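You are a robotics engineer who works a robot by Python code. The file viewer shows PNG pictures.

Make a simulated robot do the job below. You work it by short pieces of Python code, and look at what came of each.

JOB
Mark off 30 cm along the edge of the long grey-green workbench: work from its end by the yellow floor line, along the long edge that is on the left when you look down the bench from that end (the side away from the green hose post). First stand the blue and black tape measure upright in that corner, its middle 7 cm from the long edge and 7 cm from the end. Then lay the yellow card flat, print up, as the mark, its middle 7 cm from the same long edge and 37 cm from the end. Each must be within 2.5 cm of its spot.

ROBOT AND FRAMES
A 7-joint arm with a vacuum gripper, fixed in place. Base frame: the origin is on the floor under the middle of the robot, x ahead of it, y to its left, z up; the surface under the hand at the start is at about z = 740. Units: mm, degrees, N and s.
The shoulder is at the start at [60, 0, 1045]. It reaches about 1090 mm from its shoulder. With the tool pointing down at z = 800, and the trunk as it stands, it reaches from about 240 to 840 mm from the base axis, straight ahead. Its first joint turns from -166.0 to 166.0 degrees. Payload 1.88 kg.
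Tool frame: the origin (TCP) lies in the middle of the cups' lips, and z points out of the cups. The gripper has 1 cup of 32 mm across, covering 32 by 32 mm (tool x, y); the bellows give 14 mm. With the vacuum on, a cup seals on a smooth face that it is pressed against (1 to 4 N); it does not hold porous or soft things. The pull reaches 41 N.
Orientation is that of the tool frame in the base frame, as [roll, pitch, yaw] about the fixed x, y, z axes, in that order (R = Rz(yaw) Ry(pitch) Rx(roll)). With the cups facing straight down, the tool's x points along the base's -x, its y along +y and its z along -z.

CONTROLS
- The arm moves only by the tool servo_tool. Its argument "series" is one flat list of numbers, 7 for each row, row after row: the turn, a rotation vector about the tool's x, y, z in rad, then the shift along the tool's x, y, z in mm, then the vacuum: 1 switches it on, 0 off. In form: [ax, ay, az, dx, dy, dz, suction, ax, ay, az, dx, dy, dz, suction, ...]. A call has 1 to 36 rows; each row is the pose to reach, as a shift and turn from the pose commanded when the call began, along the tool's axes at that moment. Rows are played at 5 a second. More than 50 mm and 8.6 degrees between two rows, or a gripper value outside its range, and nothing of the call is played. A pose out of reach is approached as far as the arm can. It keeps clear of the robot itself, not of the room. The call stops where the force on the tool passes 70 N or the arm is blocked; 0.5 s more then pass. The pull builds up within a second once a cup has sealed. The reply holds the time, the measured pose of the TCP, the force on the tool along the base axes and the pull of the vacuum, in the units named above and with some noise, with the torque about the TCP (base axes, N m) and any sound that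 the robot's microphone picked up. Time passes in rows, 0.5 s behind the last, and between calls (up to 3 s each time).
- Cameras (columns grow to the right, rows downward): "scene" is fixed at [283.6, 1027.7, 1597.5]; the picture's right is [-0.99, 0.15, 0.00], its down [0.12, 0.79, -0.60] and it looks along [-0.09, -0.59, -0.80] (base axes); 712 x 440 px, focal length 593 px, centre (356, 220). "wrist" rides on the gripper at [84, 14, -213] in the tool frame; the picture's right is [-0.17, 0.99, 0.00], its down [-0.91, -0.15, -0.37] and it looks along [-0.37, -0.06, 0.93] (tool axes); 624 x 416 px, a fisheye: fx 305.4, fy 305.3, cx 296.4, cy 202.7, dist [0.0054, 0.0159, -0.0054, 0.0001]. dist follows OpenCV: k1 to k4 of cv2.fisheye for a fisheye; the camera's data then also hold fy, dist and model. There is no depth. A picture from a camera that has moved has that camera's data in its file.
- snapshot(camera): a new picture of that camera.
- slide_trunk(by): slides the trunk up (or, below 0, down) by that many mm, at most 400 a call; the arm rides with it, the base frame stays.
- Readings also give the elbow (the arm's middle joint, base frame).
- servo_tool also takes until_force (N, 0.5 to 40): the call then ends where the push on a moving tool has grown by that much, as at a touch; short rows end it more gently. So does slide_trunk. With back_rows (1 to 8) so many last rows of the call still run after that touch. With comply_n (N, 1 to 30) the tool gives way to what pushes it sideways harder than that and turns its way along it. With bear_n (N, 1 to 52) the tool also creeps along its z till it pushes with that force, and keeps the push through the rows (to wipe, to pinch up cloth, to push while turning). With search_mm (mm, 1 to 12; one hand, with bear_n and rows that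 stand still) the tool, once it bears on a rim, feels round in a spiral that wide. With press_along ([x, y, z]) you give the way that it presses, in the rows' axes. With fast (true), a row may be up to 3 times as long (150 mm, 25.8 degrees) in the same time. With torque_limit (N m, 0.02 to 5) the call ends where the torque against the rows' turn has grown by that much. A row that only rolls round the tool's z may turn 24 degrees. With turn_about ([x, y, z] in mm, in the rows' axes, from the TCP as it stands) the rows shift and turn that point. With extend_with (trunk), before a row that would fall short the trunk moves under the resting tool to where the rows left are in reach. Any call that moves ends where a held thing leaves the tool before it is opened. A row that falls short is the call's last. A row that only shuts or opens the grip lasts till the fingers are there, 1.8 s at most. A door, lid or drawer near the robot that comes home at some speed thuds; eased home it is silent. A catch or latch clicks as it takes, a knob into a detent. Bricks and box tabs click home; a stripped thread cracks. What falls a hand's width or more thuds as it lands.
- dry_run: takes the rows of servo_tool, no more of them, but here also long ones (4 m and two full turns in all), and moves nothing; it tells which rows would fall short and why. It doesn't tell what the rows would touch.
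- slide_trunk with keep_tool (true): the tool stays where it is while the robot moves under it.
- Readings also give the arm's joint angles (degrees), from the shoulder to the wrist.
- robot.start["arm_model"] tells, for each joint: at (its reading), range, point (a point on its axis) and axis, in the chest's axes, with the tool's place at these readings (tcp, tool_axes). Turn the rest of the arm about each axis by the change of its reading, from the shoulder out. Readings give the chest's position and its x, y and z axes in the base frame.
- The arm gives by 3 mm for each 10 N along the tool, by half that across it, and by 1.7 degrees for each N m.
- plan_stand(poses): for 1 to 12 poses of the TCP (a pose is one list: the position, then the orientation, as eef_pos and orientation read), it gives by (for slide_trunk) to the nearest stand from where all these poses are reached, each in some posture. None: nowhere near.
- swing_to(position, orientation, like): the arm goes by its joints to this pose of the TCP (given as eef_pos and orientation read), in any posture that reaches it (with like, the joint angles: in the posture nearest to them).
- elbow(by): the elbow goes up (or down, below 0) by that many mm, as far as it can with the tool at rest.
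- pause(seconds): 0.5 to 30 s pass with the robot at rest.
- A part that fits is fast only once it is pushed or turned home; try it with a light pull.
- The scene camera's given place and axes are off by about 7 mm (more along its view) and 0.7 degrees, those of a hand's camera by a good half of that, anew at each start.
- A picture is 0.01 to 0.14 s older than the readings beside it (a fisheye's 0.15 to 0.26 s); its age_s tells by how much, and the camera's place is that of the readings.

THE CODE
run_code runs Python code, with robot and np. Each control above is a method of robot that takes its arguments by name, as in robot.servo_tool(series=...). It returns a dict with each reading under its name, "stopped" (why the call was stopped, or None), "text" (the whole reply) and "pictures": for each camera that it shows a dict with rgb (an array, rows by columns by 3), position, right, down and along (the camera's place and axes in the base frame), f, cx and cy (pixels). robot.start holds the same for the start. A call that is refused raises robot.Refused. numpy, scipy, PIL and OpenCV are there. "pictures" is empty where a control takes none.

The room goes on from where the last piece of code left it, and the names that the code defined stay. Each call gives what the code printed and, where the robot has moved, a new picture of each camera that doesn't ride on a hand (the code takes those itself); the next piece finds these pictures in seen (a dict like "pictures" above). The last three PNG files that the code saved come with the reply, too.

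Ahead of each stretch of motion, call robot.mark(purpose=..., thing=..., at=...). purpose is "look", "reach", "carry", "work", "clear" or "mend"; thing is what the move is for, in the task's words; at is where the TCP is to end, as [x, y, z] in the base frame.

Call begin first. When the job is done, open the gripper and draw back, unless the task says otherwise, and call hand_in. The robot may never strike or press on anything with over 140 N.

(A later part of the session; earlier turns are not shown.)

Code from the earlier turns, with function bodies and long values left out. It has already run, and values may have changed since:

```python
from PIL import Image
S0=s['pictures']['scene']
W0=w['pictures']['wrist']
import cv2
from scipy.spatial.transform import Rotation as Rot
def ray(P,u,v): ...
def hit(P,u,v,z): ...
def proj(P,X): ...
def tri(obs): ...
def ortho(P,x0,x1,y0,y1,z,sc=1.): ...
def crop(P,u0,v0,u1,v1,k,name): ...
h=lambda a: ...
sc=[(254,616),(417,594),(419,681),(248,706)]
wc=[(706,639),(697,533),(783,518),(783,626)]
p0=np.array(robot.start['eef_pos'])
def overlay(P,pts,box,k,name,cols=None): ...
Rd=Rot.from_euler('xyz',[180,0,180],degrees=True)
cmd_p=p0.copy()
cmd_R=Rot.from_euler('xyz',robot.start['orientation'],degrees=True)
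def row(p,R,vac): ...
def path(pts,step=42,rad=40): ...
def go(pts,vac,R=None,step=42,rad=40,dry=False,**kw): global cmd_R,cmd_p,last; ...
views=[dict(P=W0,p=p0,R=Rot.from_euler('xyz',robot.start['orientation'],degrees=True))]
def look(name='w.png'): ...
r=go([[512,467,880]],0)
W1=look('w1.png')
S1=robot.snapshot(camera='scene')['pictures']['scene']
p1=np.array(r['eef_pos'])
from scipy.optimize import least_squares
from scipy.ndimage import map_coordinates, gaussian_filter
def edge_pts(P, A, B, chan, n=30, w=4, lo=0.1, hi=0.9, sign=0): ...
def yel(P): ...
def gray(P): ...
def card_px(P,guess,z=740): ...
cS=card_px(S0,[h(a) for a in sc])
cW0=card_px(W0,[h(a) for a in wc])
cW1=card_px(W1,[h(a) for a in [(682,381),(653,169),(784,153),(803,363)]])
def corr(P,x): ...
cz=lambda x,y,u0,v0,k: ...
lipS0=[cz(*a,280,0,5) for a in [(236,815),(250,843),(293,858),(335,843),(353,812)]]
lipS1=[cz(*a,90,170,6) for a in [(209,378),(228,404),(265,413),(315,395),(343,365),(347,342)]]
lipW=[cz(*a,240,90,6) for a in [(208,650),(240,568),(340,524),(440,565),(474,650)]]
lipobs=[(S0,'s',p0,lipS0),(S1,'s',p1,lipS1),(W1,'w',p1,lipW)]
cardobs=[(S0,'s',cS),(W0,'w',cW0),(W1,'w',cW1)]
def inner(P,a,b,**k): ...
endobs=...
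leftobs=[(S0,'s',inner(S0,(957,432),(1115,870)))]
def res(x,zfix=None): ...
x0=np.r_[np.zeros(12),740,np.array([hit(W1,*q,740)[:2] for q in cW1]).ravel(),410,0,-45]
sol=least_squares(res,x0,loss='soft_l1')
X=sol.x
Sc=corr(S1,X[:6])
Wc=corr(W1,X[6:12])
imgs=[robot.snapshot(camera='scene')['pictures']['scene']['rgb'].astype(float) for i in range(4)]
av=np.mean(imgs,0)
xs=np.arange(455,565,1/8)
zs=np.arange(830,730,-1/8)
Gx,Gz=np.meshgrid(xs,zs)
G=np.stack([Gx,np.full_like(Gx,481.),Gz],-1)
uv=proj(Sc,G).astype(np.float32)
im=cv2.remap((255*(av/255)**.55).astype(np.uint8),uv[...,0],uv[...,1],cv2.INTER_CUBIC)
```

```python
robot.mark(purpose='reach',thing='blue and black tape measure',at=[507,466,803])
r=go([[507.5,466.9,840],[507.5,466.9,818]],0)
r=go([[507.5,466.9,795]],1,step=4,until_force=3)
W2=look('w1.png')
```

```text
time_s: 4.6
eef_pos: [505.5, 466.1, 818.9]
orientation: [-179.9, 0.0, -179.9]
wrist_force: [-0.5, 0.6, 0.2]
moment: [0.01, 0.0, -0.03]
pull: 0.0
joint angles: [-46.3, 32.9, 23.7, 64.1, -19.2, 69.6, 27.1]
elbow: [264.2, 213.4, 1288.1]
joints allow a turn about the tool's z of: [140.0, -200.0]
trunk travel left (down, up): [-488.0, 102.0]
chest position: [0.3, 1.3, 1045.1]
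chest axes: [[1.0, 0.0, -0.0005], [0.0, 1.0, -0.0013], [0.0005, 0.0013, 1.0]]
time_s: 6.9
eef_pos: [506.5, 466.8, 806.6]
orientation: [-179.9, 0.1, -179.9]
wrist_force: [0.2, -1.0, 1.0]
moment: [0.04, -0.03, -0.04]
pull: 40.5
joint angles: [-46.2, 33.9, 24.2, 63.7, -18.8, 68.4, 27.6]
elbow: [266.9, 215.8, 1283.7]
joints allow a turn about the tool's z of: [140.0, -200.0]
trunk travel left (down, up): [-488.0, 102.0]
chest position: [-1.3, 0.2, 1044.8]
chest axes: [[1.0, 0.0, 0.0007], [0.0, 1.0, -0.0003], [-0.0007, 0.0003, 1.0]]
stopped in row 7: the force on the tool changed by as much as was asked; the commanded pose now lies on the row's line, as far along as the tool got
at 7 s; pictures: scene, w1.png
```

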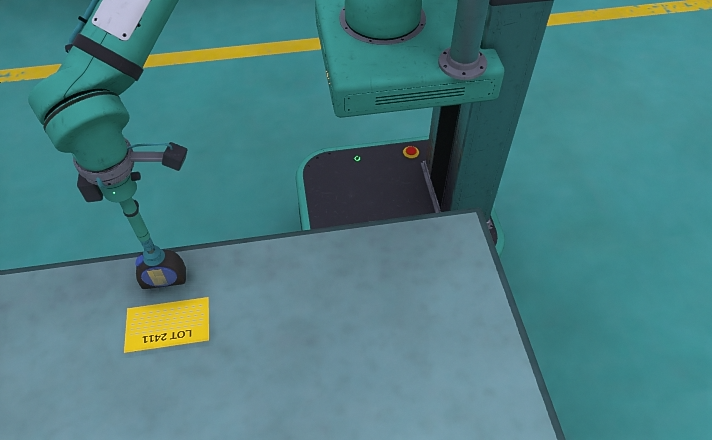

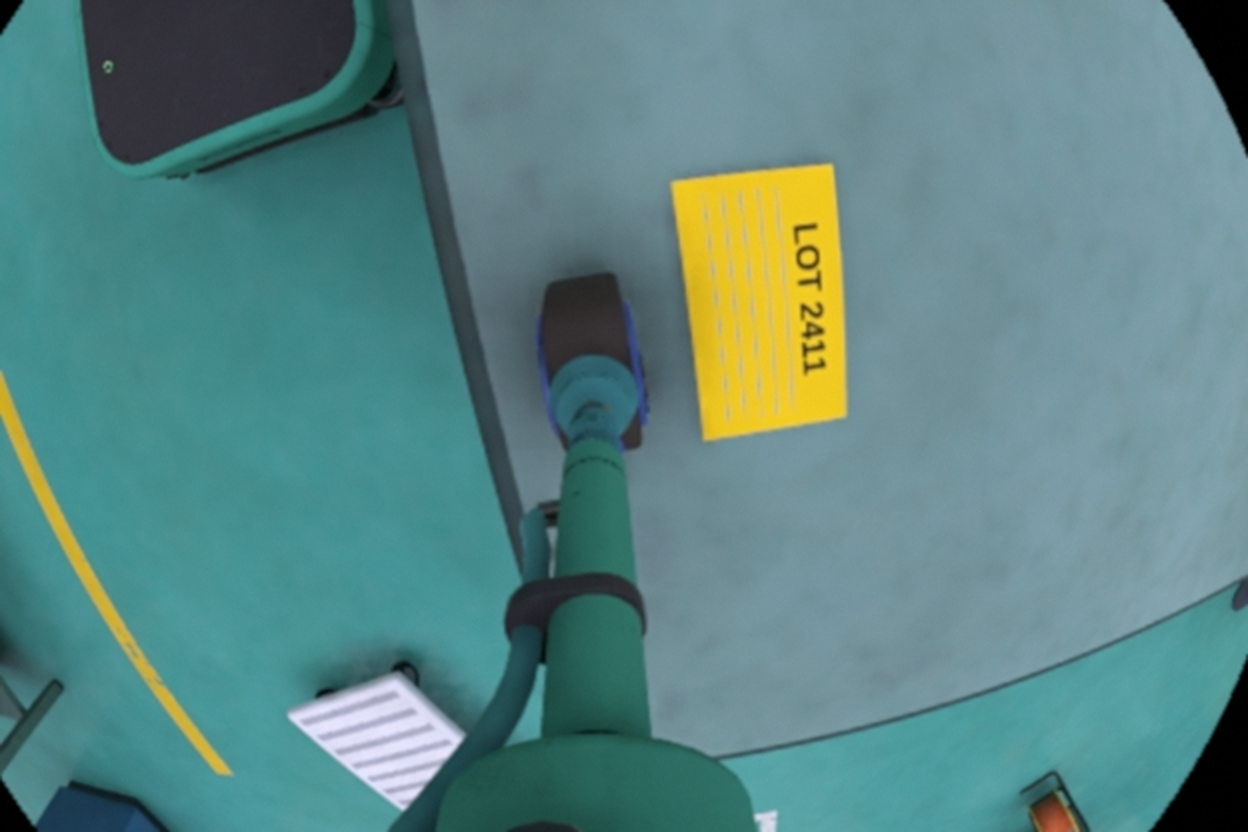

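```python
print([hit(Sc,*cz(*a,440,190,10),X[12]) for a in [(402,180),(362,220),(638,795),(563,795)]])
cmd_p=np.array([507.5,466.9,806.6])
pl=[[507.5,467,865],[25,473.5,865],[25,473.5,828]]
print(go(pl,1,dry=True))
robot.mark(purpose='carry',thing='blue and black tape measure',at=[25,473,807])
r=go(pl,1,step=40)
W3=look('w1.png'); p3=np.array(r['eef_pos']); S3=robot.snapshot(camera='scene')['pictures']['scene']
Image.fromarray(ortho(corr(W3,X[6:12]),-100,150,350,850,X[12],2)).save('o1.png')
crop(S3,390,170,500,290,8,'c1.png')
```

```text
[array([-45.88, 405.53, 739.03]), array([-36.28, 413.12, 739.03]), array([-47.78, 536.94, 739.03]), array([-35.5 , 534.94, 739.03])]
every row is in reach
time_s: 11.9
eef_pos: [23.9, 472.6, 827.0]
orientation: [-179.9, -0.1, 180.0]
wrist_force: [-0.2, 0.1, -2.6]
moment: [-0.01, -0.02, -0.01]
pull: 40.7
joint angles: [-94.2, 3.1, 37.4, 92.8, -14.2, 54.5, 79.7]
elbow: [46.8, 169.6, 1366.9]
joints allow a turn about the tool's z of: [90.0, -250.0]
trunk travel left (down, up): [-488.0, 102.0]
chest position: [-1.3, 0.3, 1044.8]
chest axes: [[1.0, 0.0, 0.0006], [0.0, 1.0, -0.0004], [-0.0006, 0.0004, 1.0]]
at 12 s; pictures: scene, w1.png, o1.png, c1.png
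```

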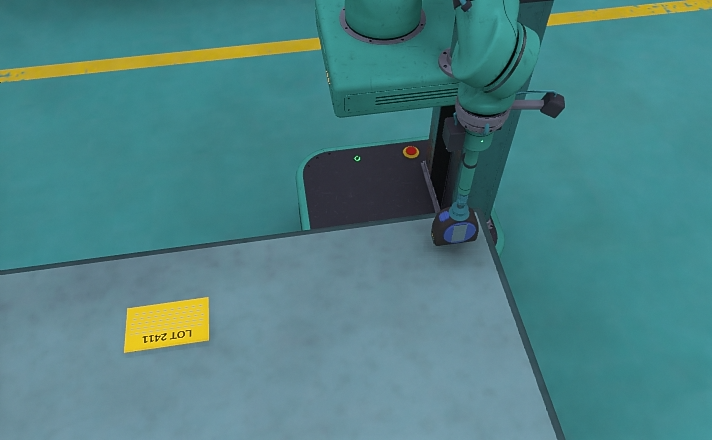

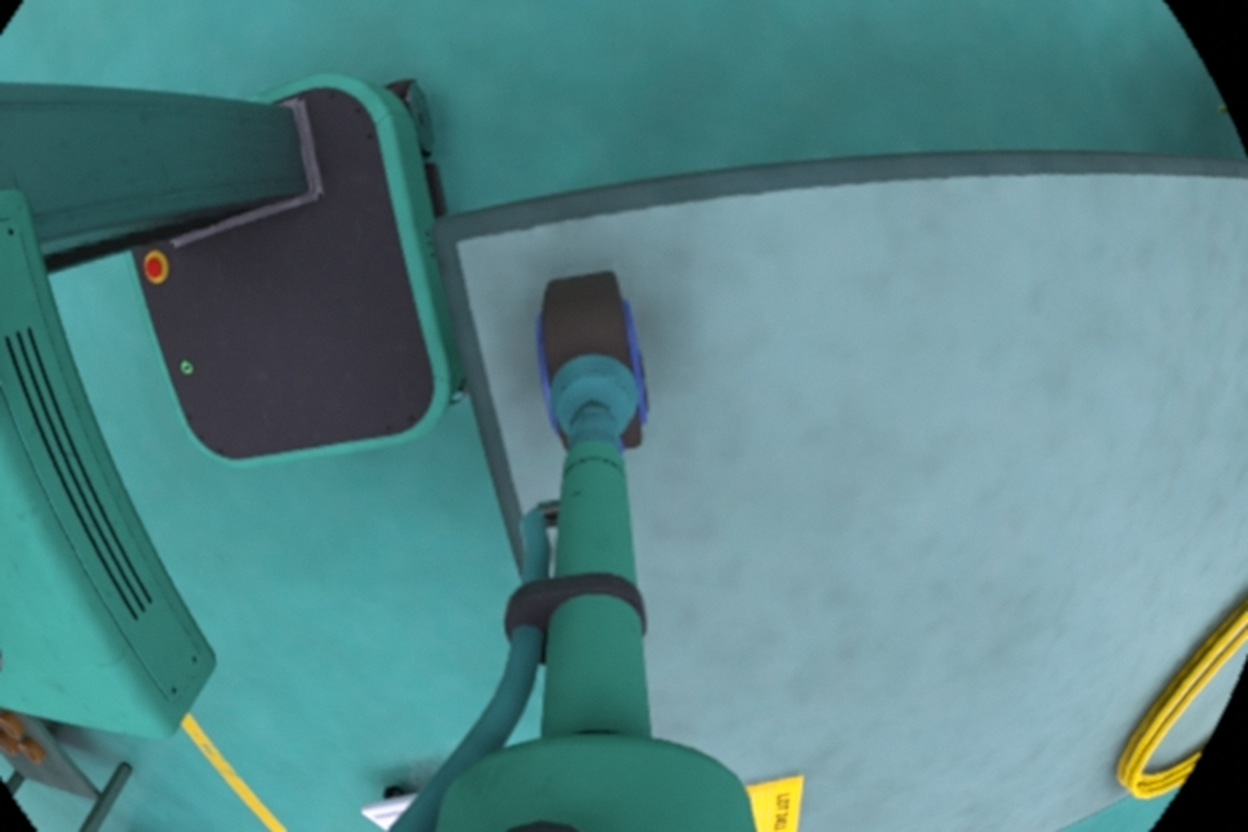

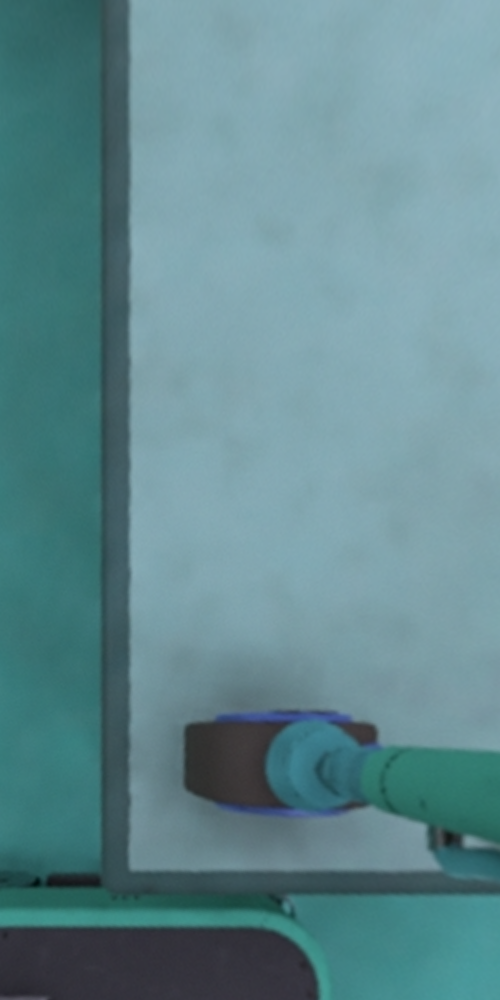

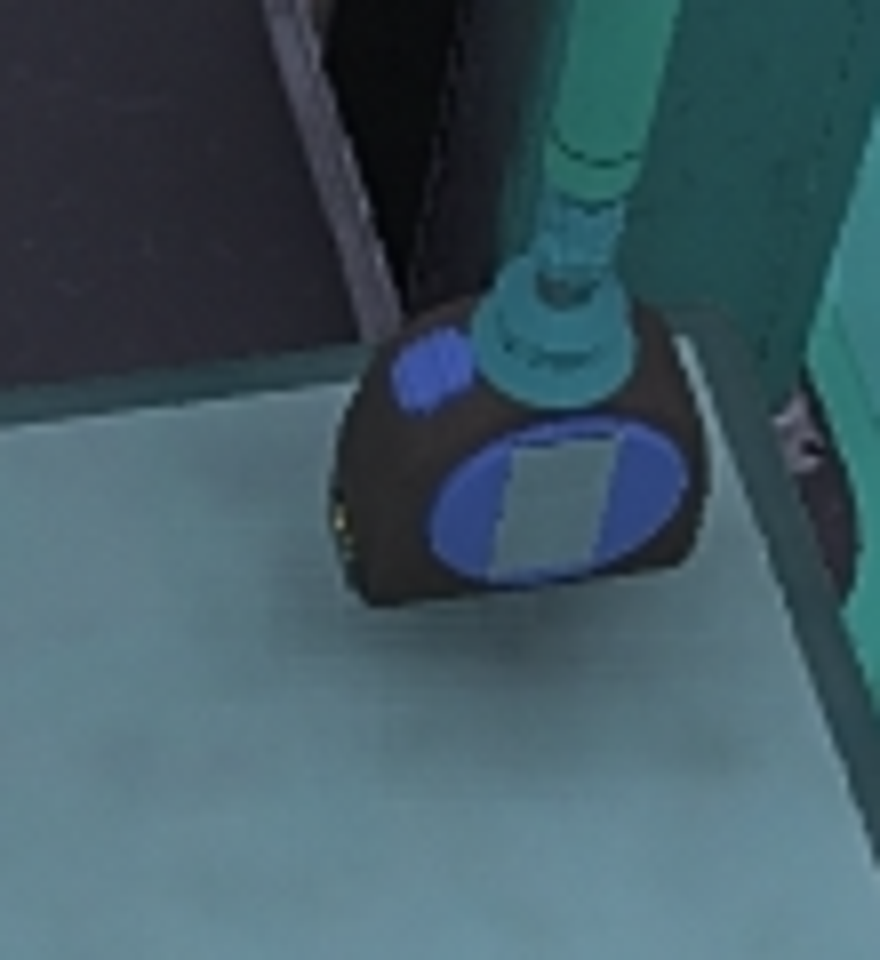

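```python
robot.mark(purpose='carry',thing='blue and black tape measure',at=[23,474,807])
r=go([[23.5,474.5,812],[23.5,474.5,802]],1,step=4.5,until_force=3)
```

```text
time_s: 14.1
eef_pos: [22.3, 473.7, 807.0]
orientation: [-179.9, -0.1, 180.0]
wrist_force: [0.5, 0.4, -3.0]
moment: [0.01, -0.04, -0.02]
pull: 40.8
joint angles: [-94.3, 4.5, 38.7, 92.5, -13.4, 51.7, 80.7]
elbow: [47.0, 179.5, 1361.6]
joints allow a turn about the tool's z of: [90.0, -250.0]
trunk travel left (down, up): [-488.0, 102.0]
chest position: [-1.3, 0.3, 1044.8]
chest axes: [[1.0, 0.0, 0.0007], [0.0, 1.0, -0.0003], [-0.0007, 0.0003, 1.0]]
stopped in row 9: the force on the tool changed by as much as was asked; the commanded pose now lies on the row's line, as far along as the tool got
at 14 s; pictures: scene
```

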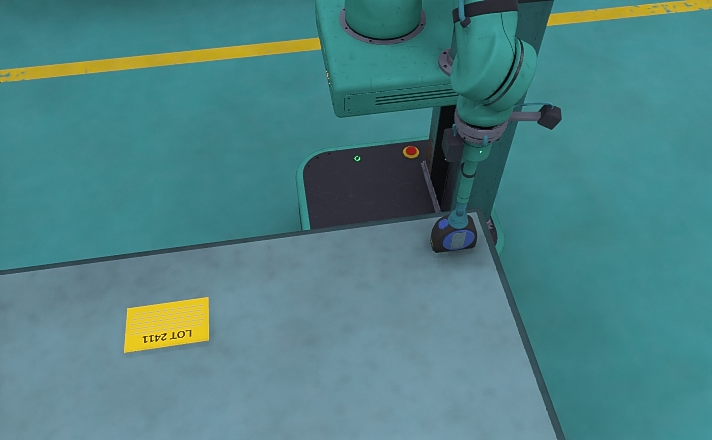

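```python
cmd_p=np.array([23.5,474.5,807.0])
robot.mark(purpose='clear',thing='blue and black tape measure',at=[23,474,850])
r=robot.servo_tool(series=[0,0,0,0,0,.8,1, 0,0,0,0,0,.8,0, 0,0,0,0,0,.8,0]); print(r['text']); cmd_p[2]-=.8
assert r['pull']<1
robot.mark(purpose='reach',thing='yellow card',at=[500,540,740])
r=go([[23.5,474.5,865],[250,506,865],[500.8,540.7,820],[500.8,540.7,762]],0,step=45,rad=45)
W4=look('w1.png'); p4=np.array(r['eef_pos']); S4=robot.snapshot(camera='scene')['pictures']['scene']
crop(S4,390,170,500,290,8,'c1.png')
```

```text
time_s: 15.8
eef_pos: [22.7, 474.5, 807.2]
orientation: [-179.9, 0.0, 180.0]
wrist_force: [-0.6, -0.1, -0.7]
mean force: [0.21, 0.12, 0.32]
moment: [-0.01, 0.02, -0.03]
pull: 0.1
joint angles: [-94.5, 4.4, 38.9, 92.6, -13.5, 51.5, 81.0]
elbow: [47.0, 179.2, 1360.2]
joints allow a turn about the tool's z of: [90.0, -250.0]
trunk travel left (down, up): [-488.0, 102.0]
chest position: [-0.9, 0.6, 1044.7]
chest axes: [[1.0, 0.0, 0.0005], [0.0, 1.0, -0.0011], [-0.0005, 0.0011, 1.0]]
time_s: 21.0
eef_pos: [499.3, 540.5, 760.9]
orientation: [-179.9, -0.1, 180.0]
wrist_force: [-0.5, -0.3, -1.1]
moment: [0.0, -0.01, 0.0]
pull: 0.1
joint angles: [-50.8, 46.9, 20.1, 52.2, -19.8, 71.5, 31.0]
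elbow: [277.1, 267.9, 1219.1]
joints allow a turn about the tool's z of: [140.0, -200.0]
trunk travel left (down, up): [-488.0, 102.0]
chest position: [0.3, 1.8, 1045.4]
chest axes: [[1.0, 0.0, -0.0005], [0.0, 1.0, -0.0015], [0.0005, 0.0015, 1.0]]
at 21 s; pictures: scene, w1.png, c1.png
```

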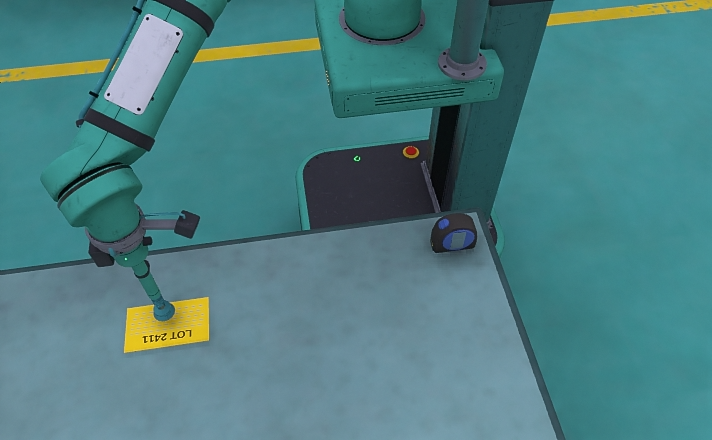

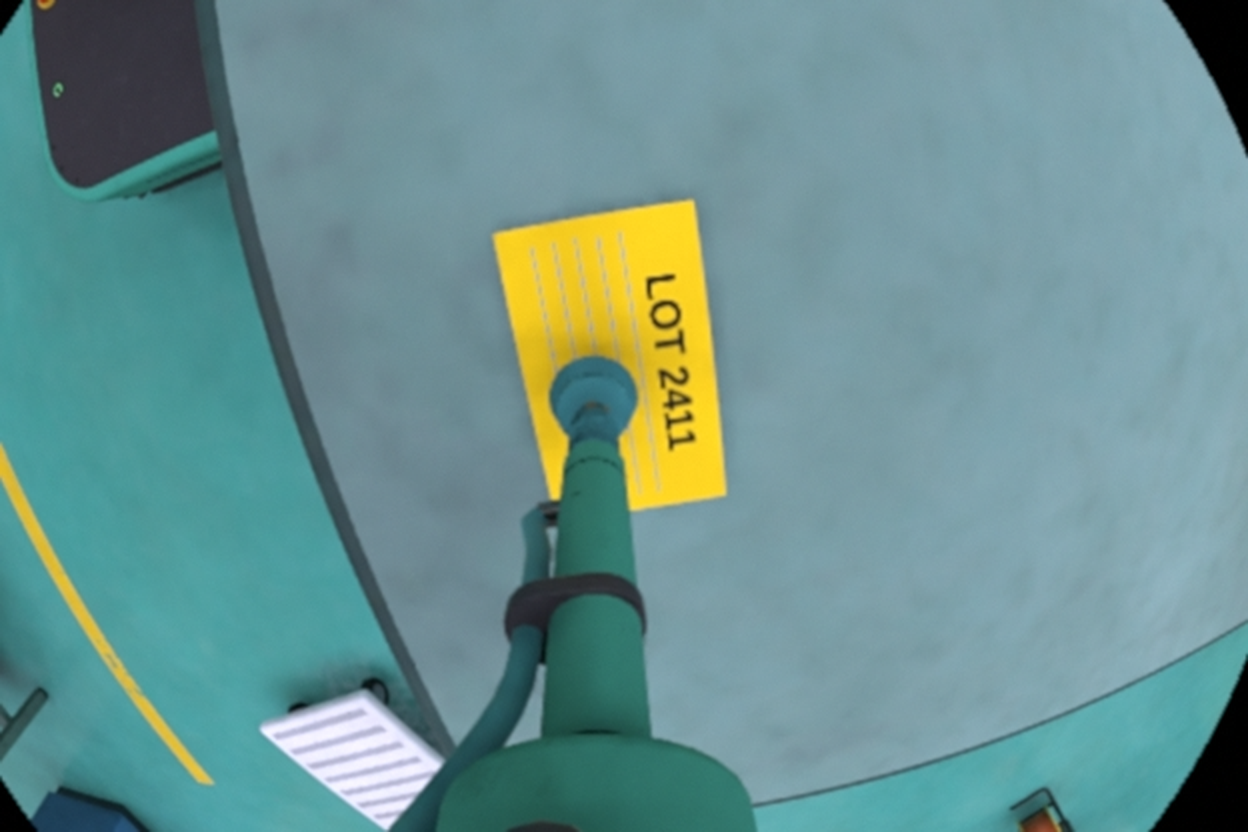

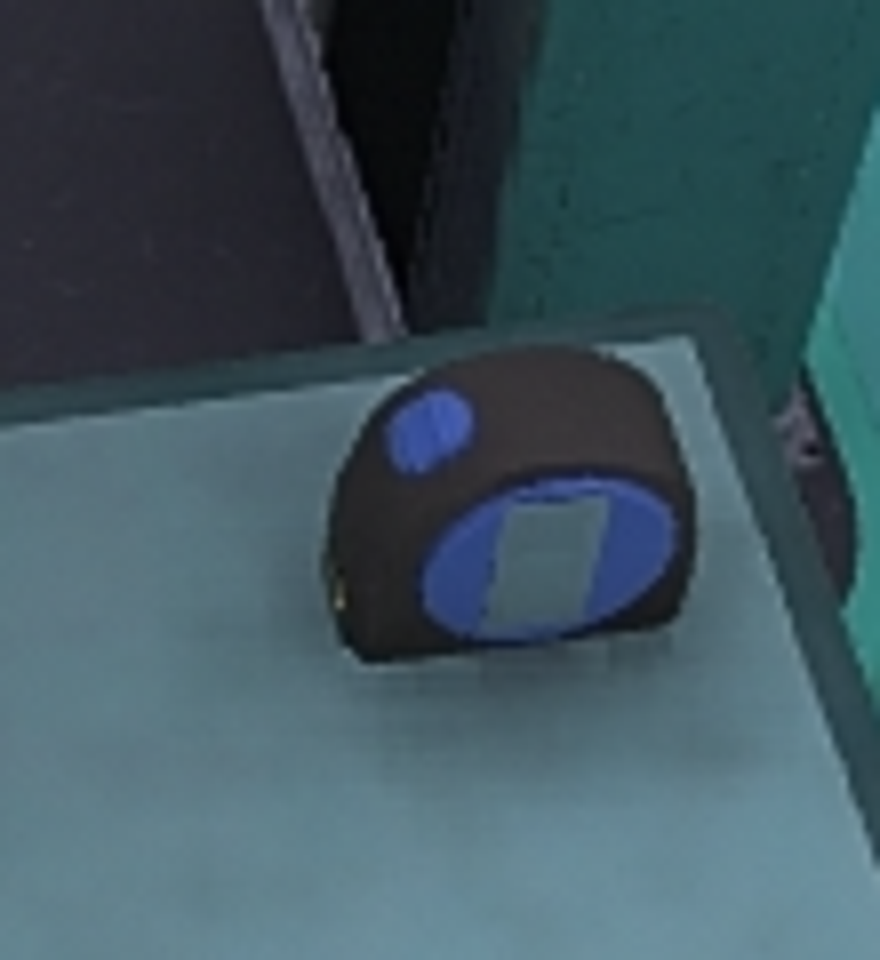

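```python
print([hit(Sc,*cz(*a,390,170,8),X[12]) for a in [(365,662),(672,626)]])
robot.mark(purpose='reach',thing='yellow card',at=[500,540,739])
r=go([[500.8,540.7,731]],1,step=5,until_force=3)
pc=np.array(r['eef_pos']); cmd_p[:2]=[500.8,540.7]
W5=look('w1.png')
```

```text
[array([ 55.9 , 486.3 , 739.03]), array([-10.78, 487.84, 739.03])]
time_s: 23.4
eef_pos: [499.4, 540.1, 741.3]
orientation: [-179.8, -0.1, 180.0]
wrist_force: [1.5, 0.4, 0.2]
moment: [0.01, -0.01, 0.03]
pull: 11.2
joint angles: [-50.8, 48.2, 20.8, 51.9, -19.2, 69.6, 31.7]
elbow: [277.9, 270.2, 1210.9]
joints allow a turn about the tool's z of: [140.0, -200.0]
trunk travel left (down, up): [-488.0, 102.0]
chest position: [-0.1, 1.5, 1045.4]
chest axes: [[1.0, 0.0, -0.0002], [0.0, 1.0, -0.0012], [0.0002, 0.0012, 1.0]]
stopped in row 8: the force on the tool changed by as much as was asked; the commanded pose now lies on the row's line, as far along as the tool got
at 23 s; pictures: scene, w1.png
```

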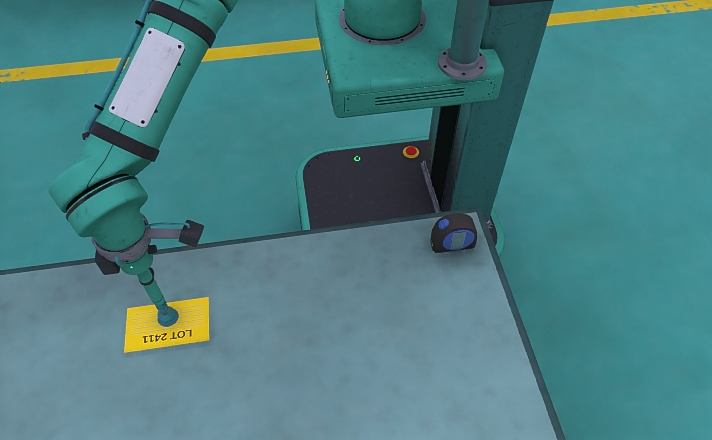

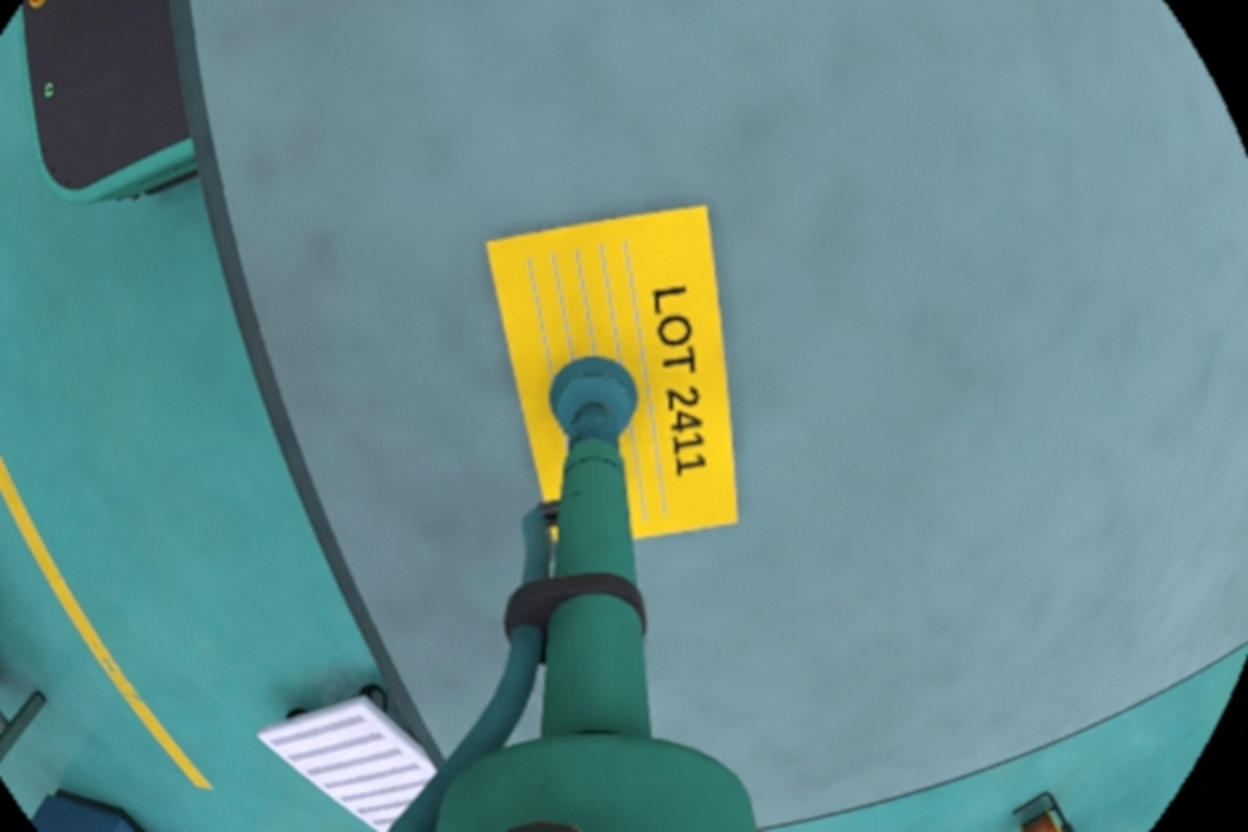

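```python
Q=corr(W5,X[6:12]); cc=np.array([hit(Q,*h(a),741) for a in [(486,241),(707,205),(738,522)]]); off=(cc[0]+cc[2])/2-pc; print(cc,off)
pl=[[500.8,540.7,788],[24,764.3,782],[24,764.3,756]]
t=go(pl,1,dry=True); print(t)
if 'every row' in t:
    robot.mark(purpose='carry',thing='yellow card',at=[23,764,741])
    r=go(pl,1,step=40)
    W6=look('w1.png')
    Image.fromarray(ortho(corr(W6,X[6:12]),-100,150,350,850,740,2)).save('o1.png')
```

```text
[[436.89 513.26 741.  ]
 [437.29 589.7  741.  ]
 [564.44 589.29 741.  ]] [ 1.26 11.18 -0.3 ]
every row is in reach
time_s: 28.9
eef_pos: [22.5, 764.0, 757.7]
orientation: [179.8, -0.2, 180.0]
wrist_force: [-0.3, 0.9, 0.3]
moment: [0.0, -0.01, 0.01]
pull: 11.2
joint angles: [-92.6, 67.2, 7.9, 31.3, -25.2, 87.2, 67.1]
elbow: [39.8, 384.3, 1136.6]
joints allow a turn about the tool's z of: [110.0, -240.0]
trunk travel left (down, up): [-488.0, 102.0]
chest position: [-0.2, 1.7, 1045.3]
chest axes: [[1.0, 0.0, 0.0005], [0.0, 1.0, -0.0015], [-0.0005, 0.0015, 1.0]]
at 29 s; pictures: scene, w1.png, o1.png
```

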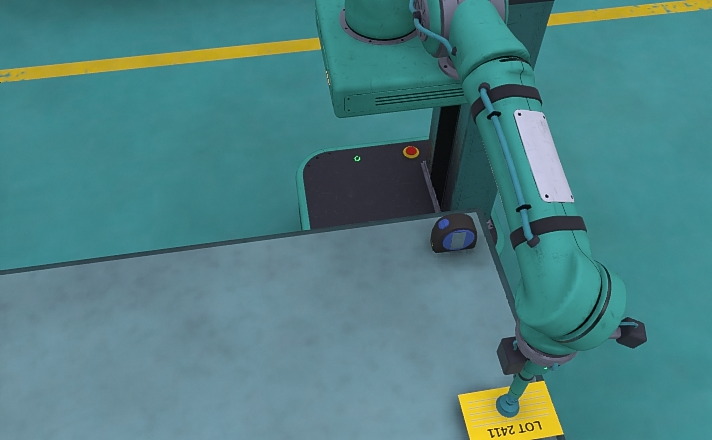

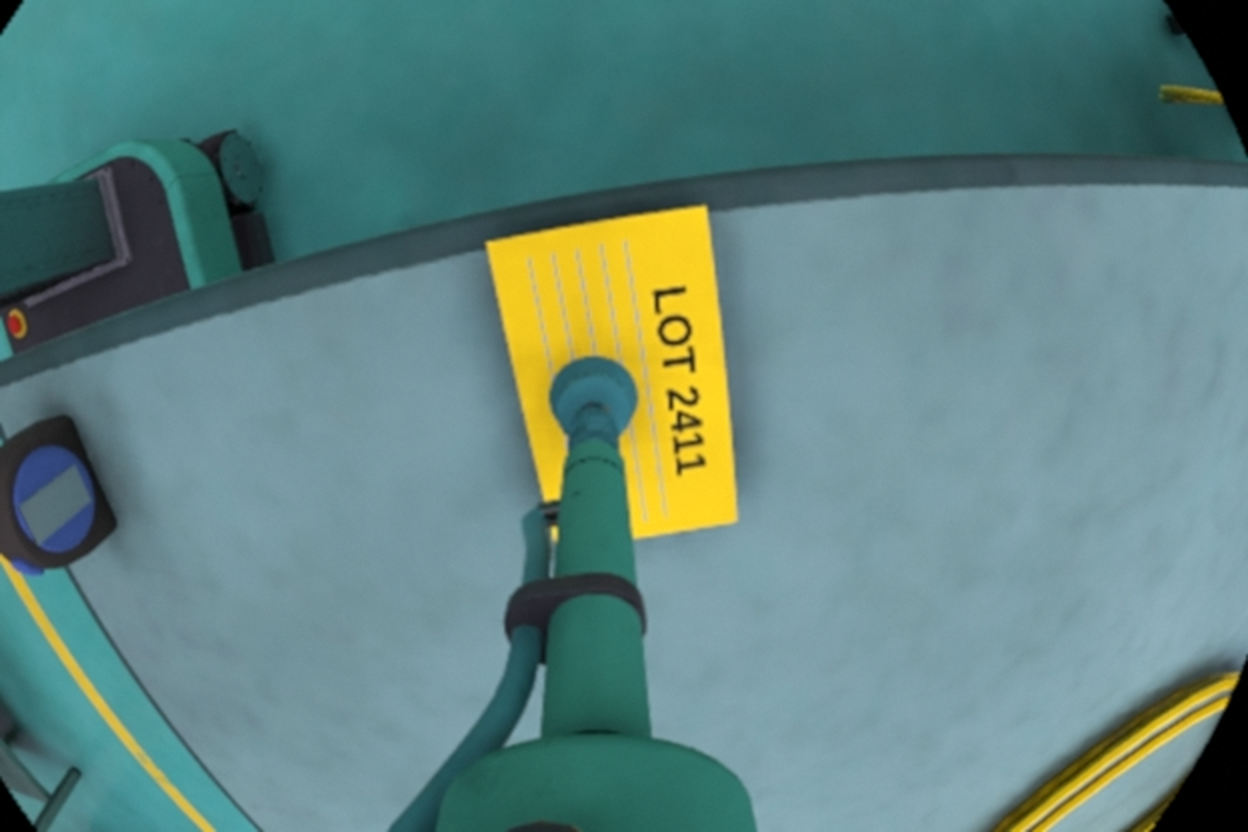

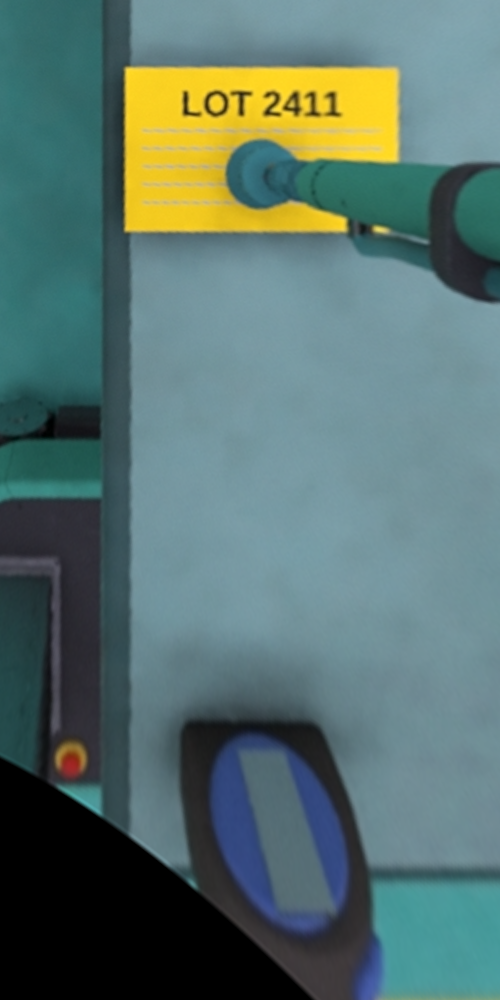

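```python
robot.mark(purpose='carry',thing='yellow card',at=[23,763,741])
r=go([[24.3,763.3,733]],1,step=4,until_force=3); cmd_p[:2]=[24.2,763.6]
```

```text
time_s: 30.9
eef_pos: [24.0, 763.9, 741.1]
orientation: [179.8, -0.2, 180.0]
wrist_force: [-0.3, 0.3, 1.0]
moment: [-0.03, -0.04, 0.02]
pull: 10.8
joint angles: [-92.6, 67.7, 8.7, 31.4, -24.6, 85.4, 67.8]
elbow: [40.6, 383.8, 1128.0]
joints allow a turn about the tool's z of: [110.0, -240.0]
trunk travel left (down, up): [-488.0, 102.0]
chest position: [-0.3, 1.6, 1045.2]
chest axes: [[1.0, 0.0, 0.0005], [0.0, 1.0, -0.0015], [-0.0005, 0.0015, 1.0]]
stopped in row 8: the force on the tool changed by as much as was asked; the commanded pose now lies on the row's line, as far along as the tool got
at 31 s; pictures: scene
```

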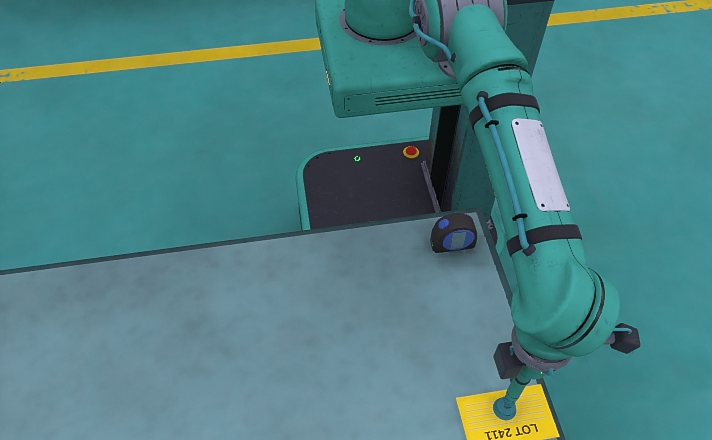

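```python
pl=[[24.2,763,785],[120,620,920]]
t=go(pl,0,dry=True); print(t); assert 'every row' in t
robot.mark(purpose='clear',thing='yellow card',at=[120,620,920])
r=robot.servo_tool(series=[0,0,0,0,0,0,0]); print(r['pull'])
if r['pull']>1: r=robot.pause(seconds=.5); print(r['pull'])
r=go(pl,0)
W7=look('w1.png'); S7=robot.snapshot(camera='scene')['pictures']['scene']
o=ortho(corr(W7,X[6:12]),-100,150,350,850,740,2); o2=ortho(corr(S7,X[:6]),-100,150,350,850,740,2)
Image.fromarray(np.hstack([o,o2])).save('o1.png')
m=(o[...,0].astype(int)-o[...,2])>70; ys,xs=np.nonzero(m[:400]); print('card',-100+(xs.min()+xs.max())/4,850-(ys.min()+ys.max())/4)
```

```text
every row is in reach
0.1
time_s: 34.1
eef_pos: [119.6, 619.5, 921.6]
orientation: [179.8, -0.2, 179.9]
wrist_force: [0.9, 0.4, 0.0]
moment: [-0.01, -0.01, 0.01]
pull: 0.1
joint angles: [-84.3, 24.3, 21.4, 66.7, -22.4, 79.8, 61.6]
elbow: [85.7, 250.5, 1337.3]
joints allow a turn about the tool's z of: [110.0, -230.0]
trunk travel left (down, up): [-488.0, 102.0]
chest position: [0.0, 1.6, 1045.2]
chest axes: [[1.0, 0.0, 0.0003], [0.0, 1.0, -0.0015], [-0.0003, 0.0015, 1.0]]
card 23.25 771.75
at 34 s; pictures: scene, w1.png, o1.png
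```

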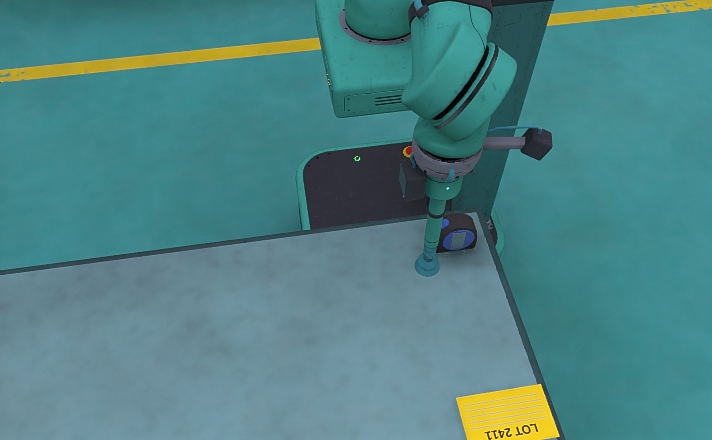

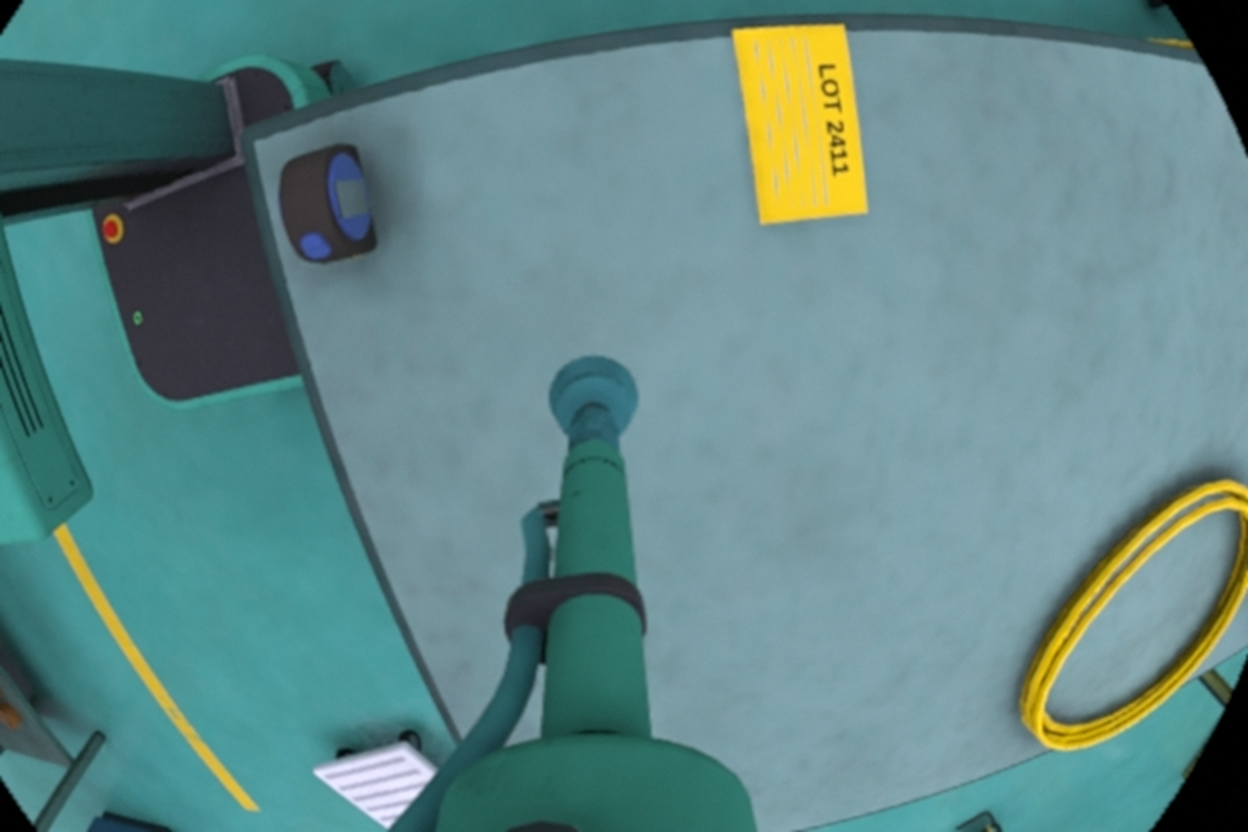

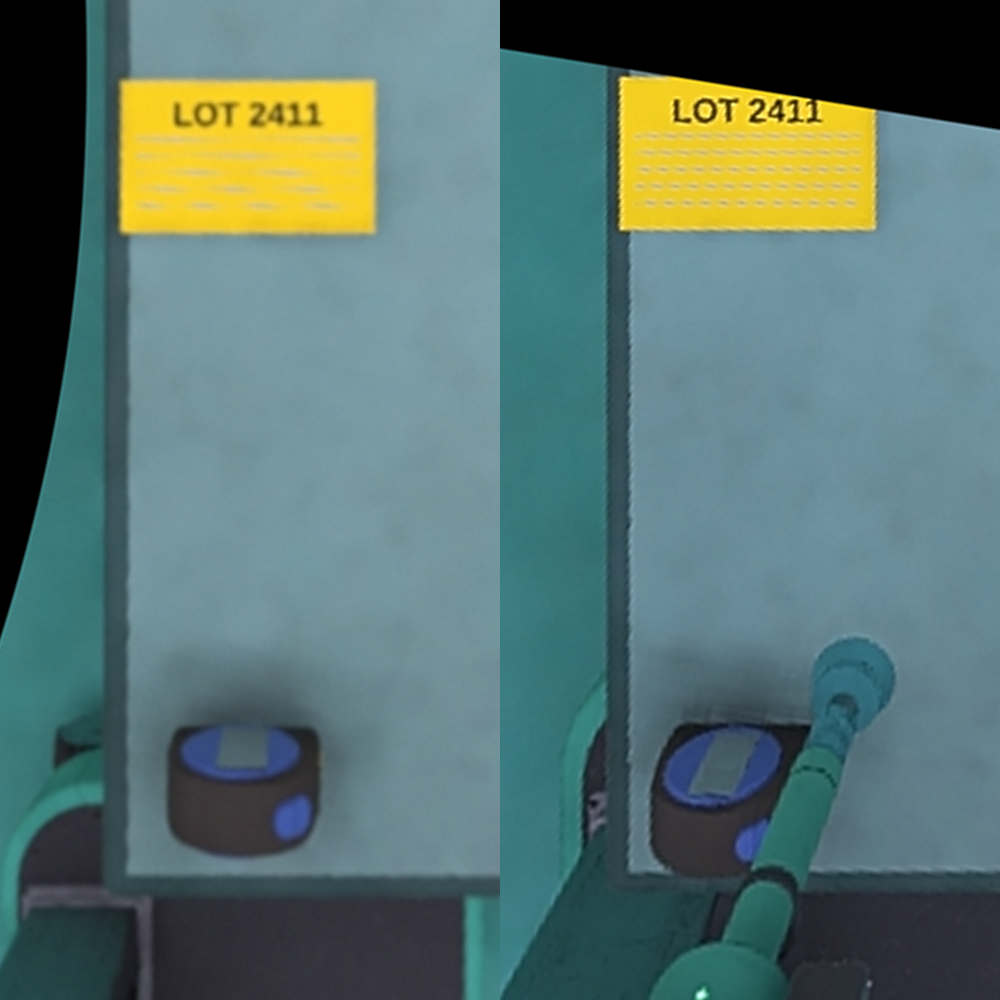

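Request:
hand_in()

```text
Handed in.
```

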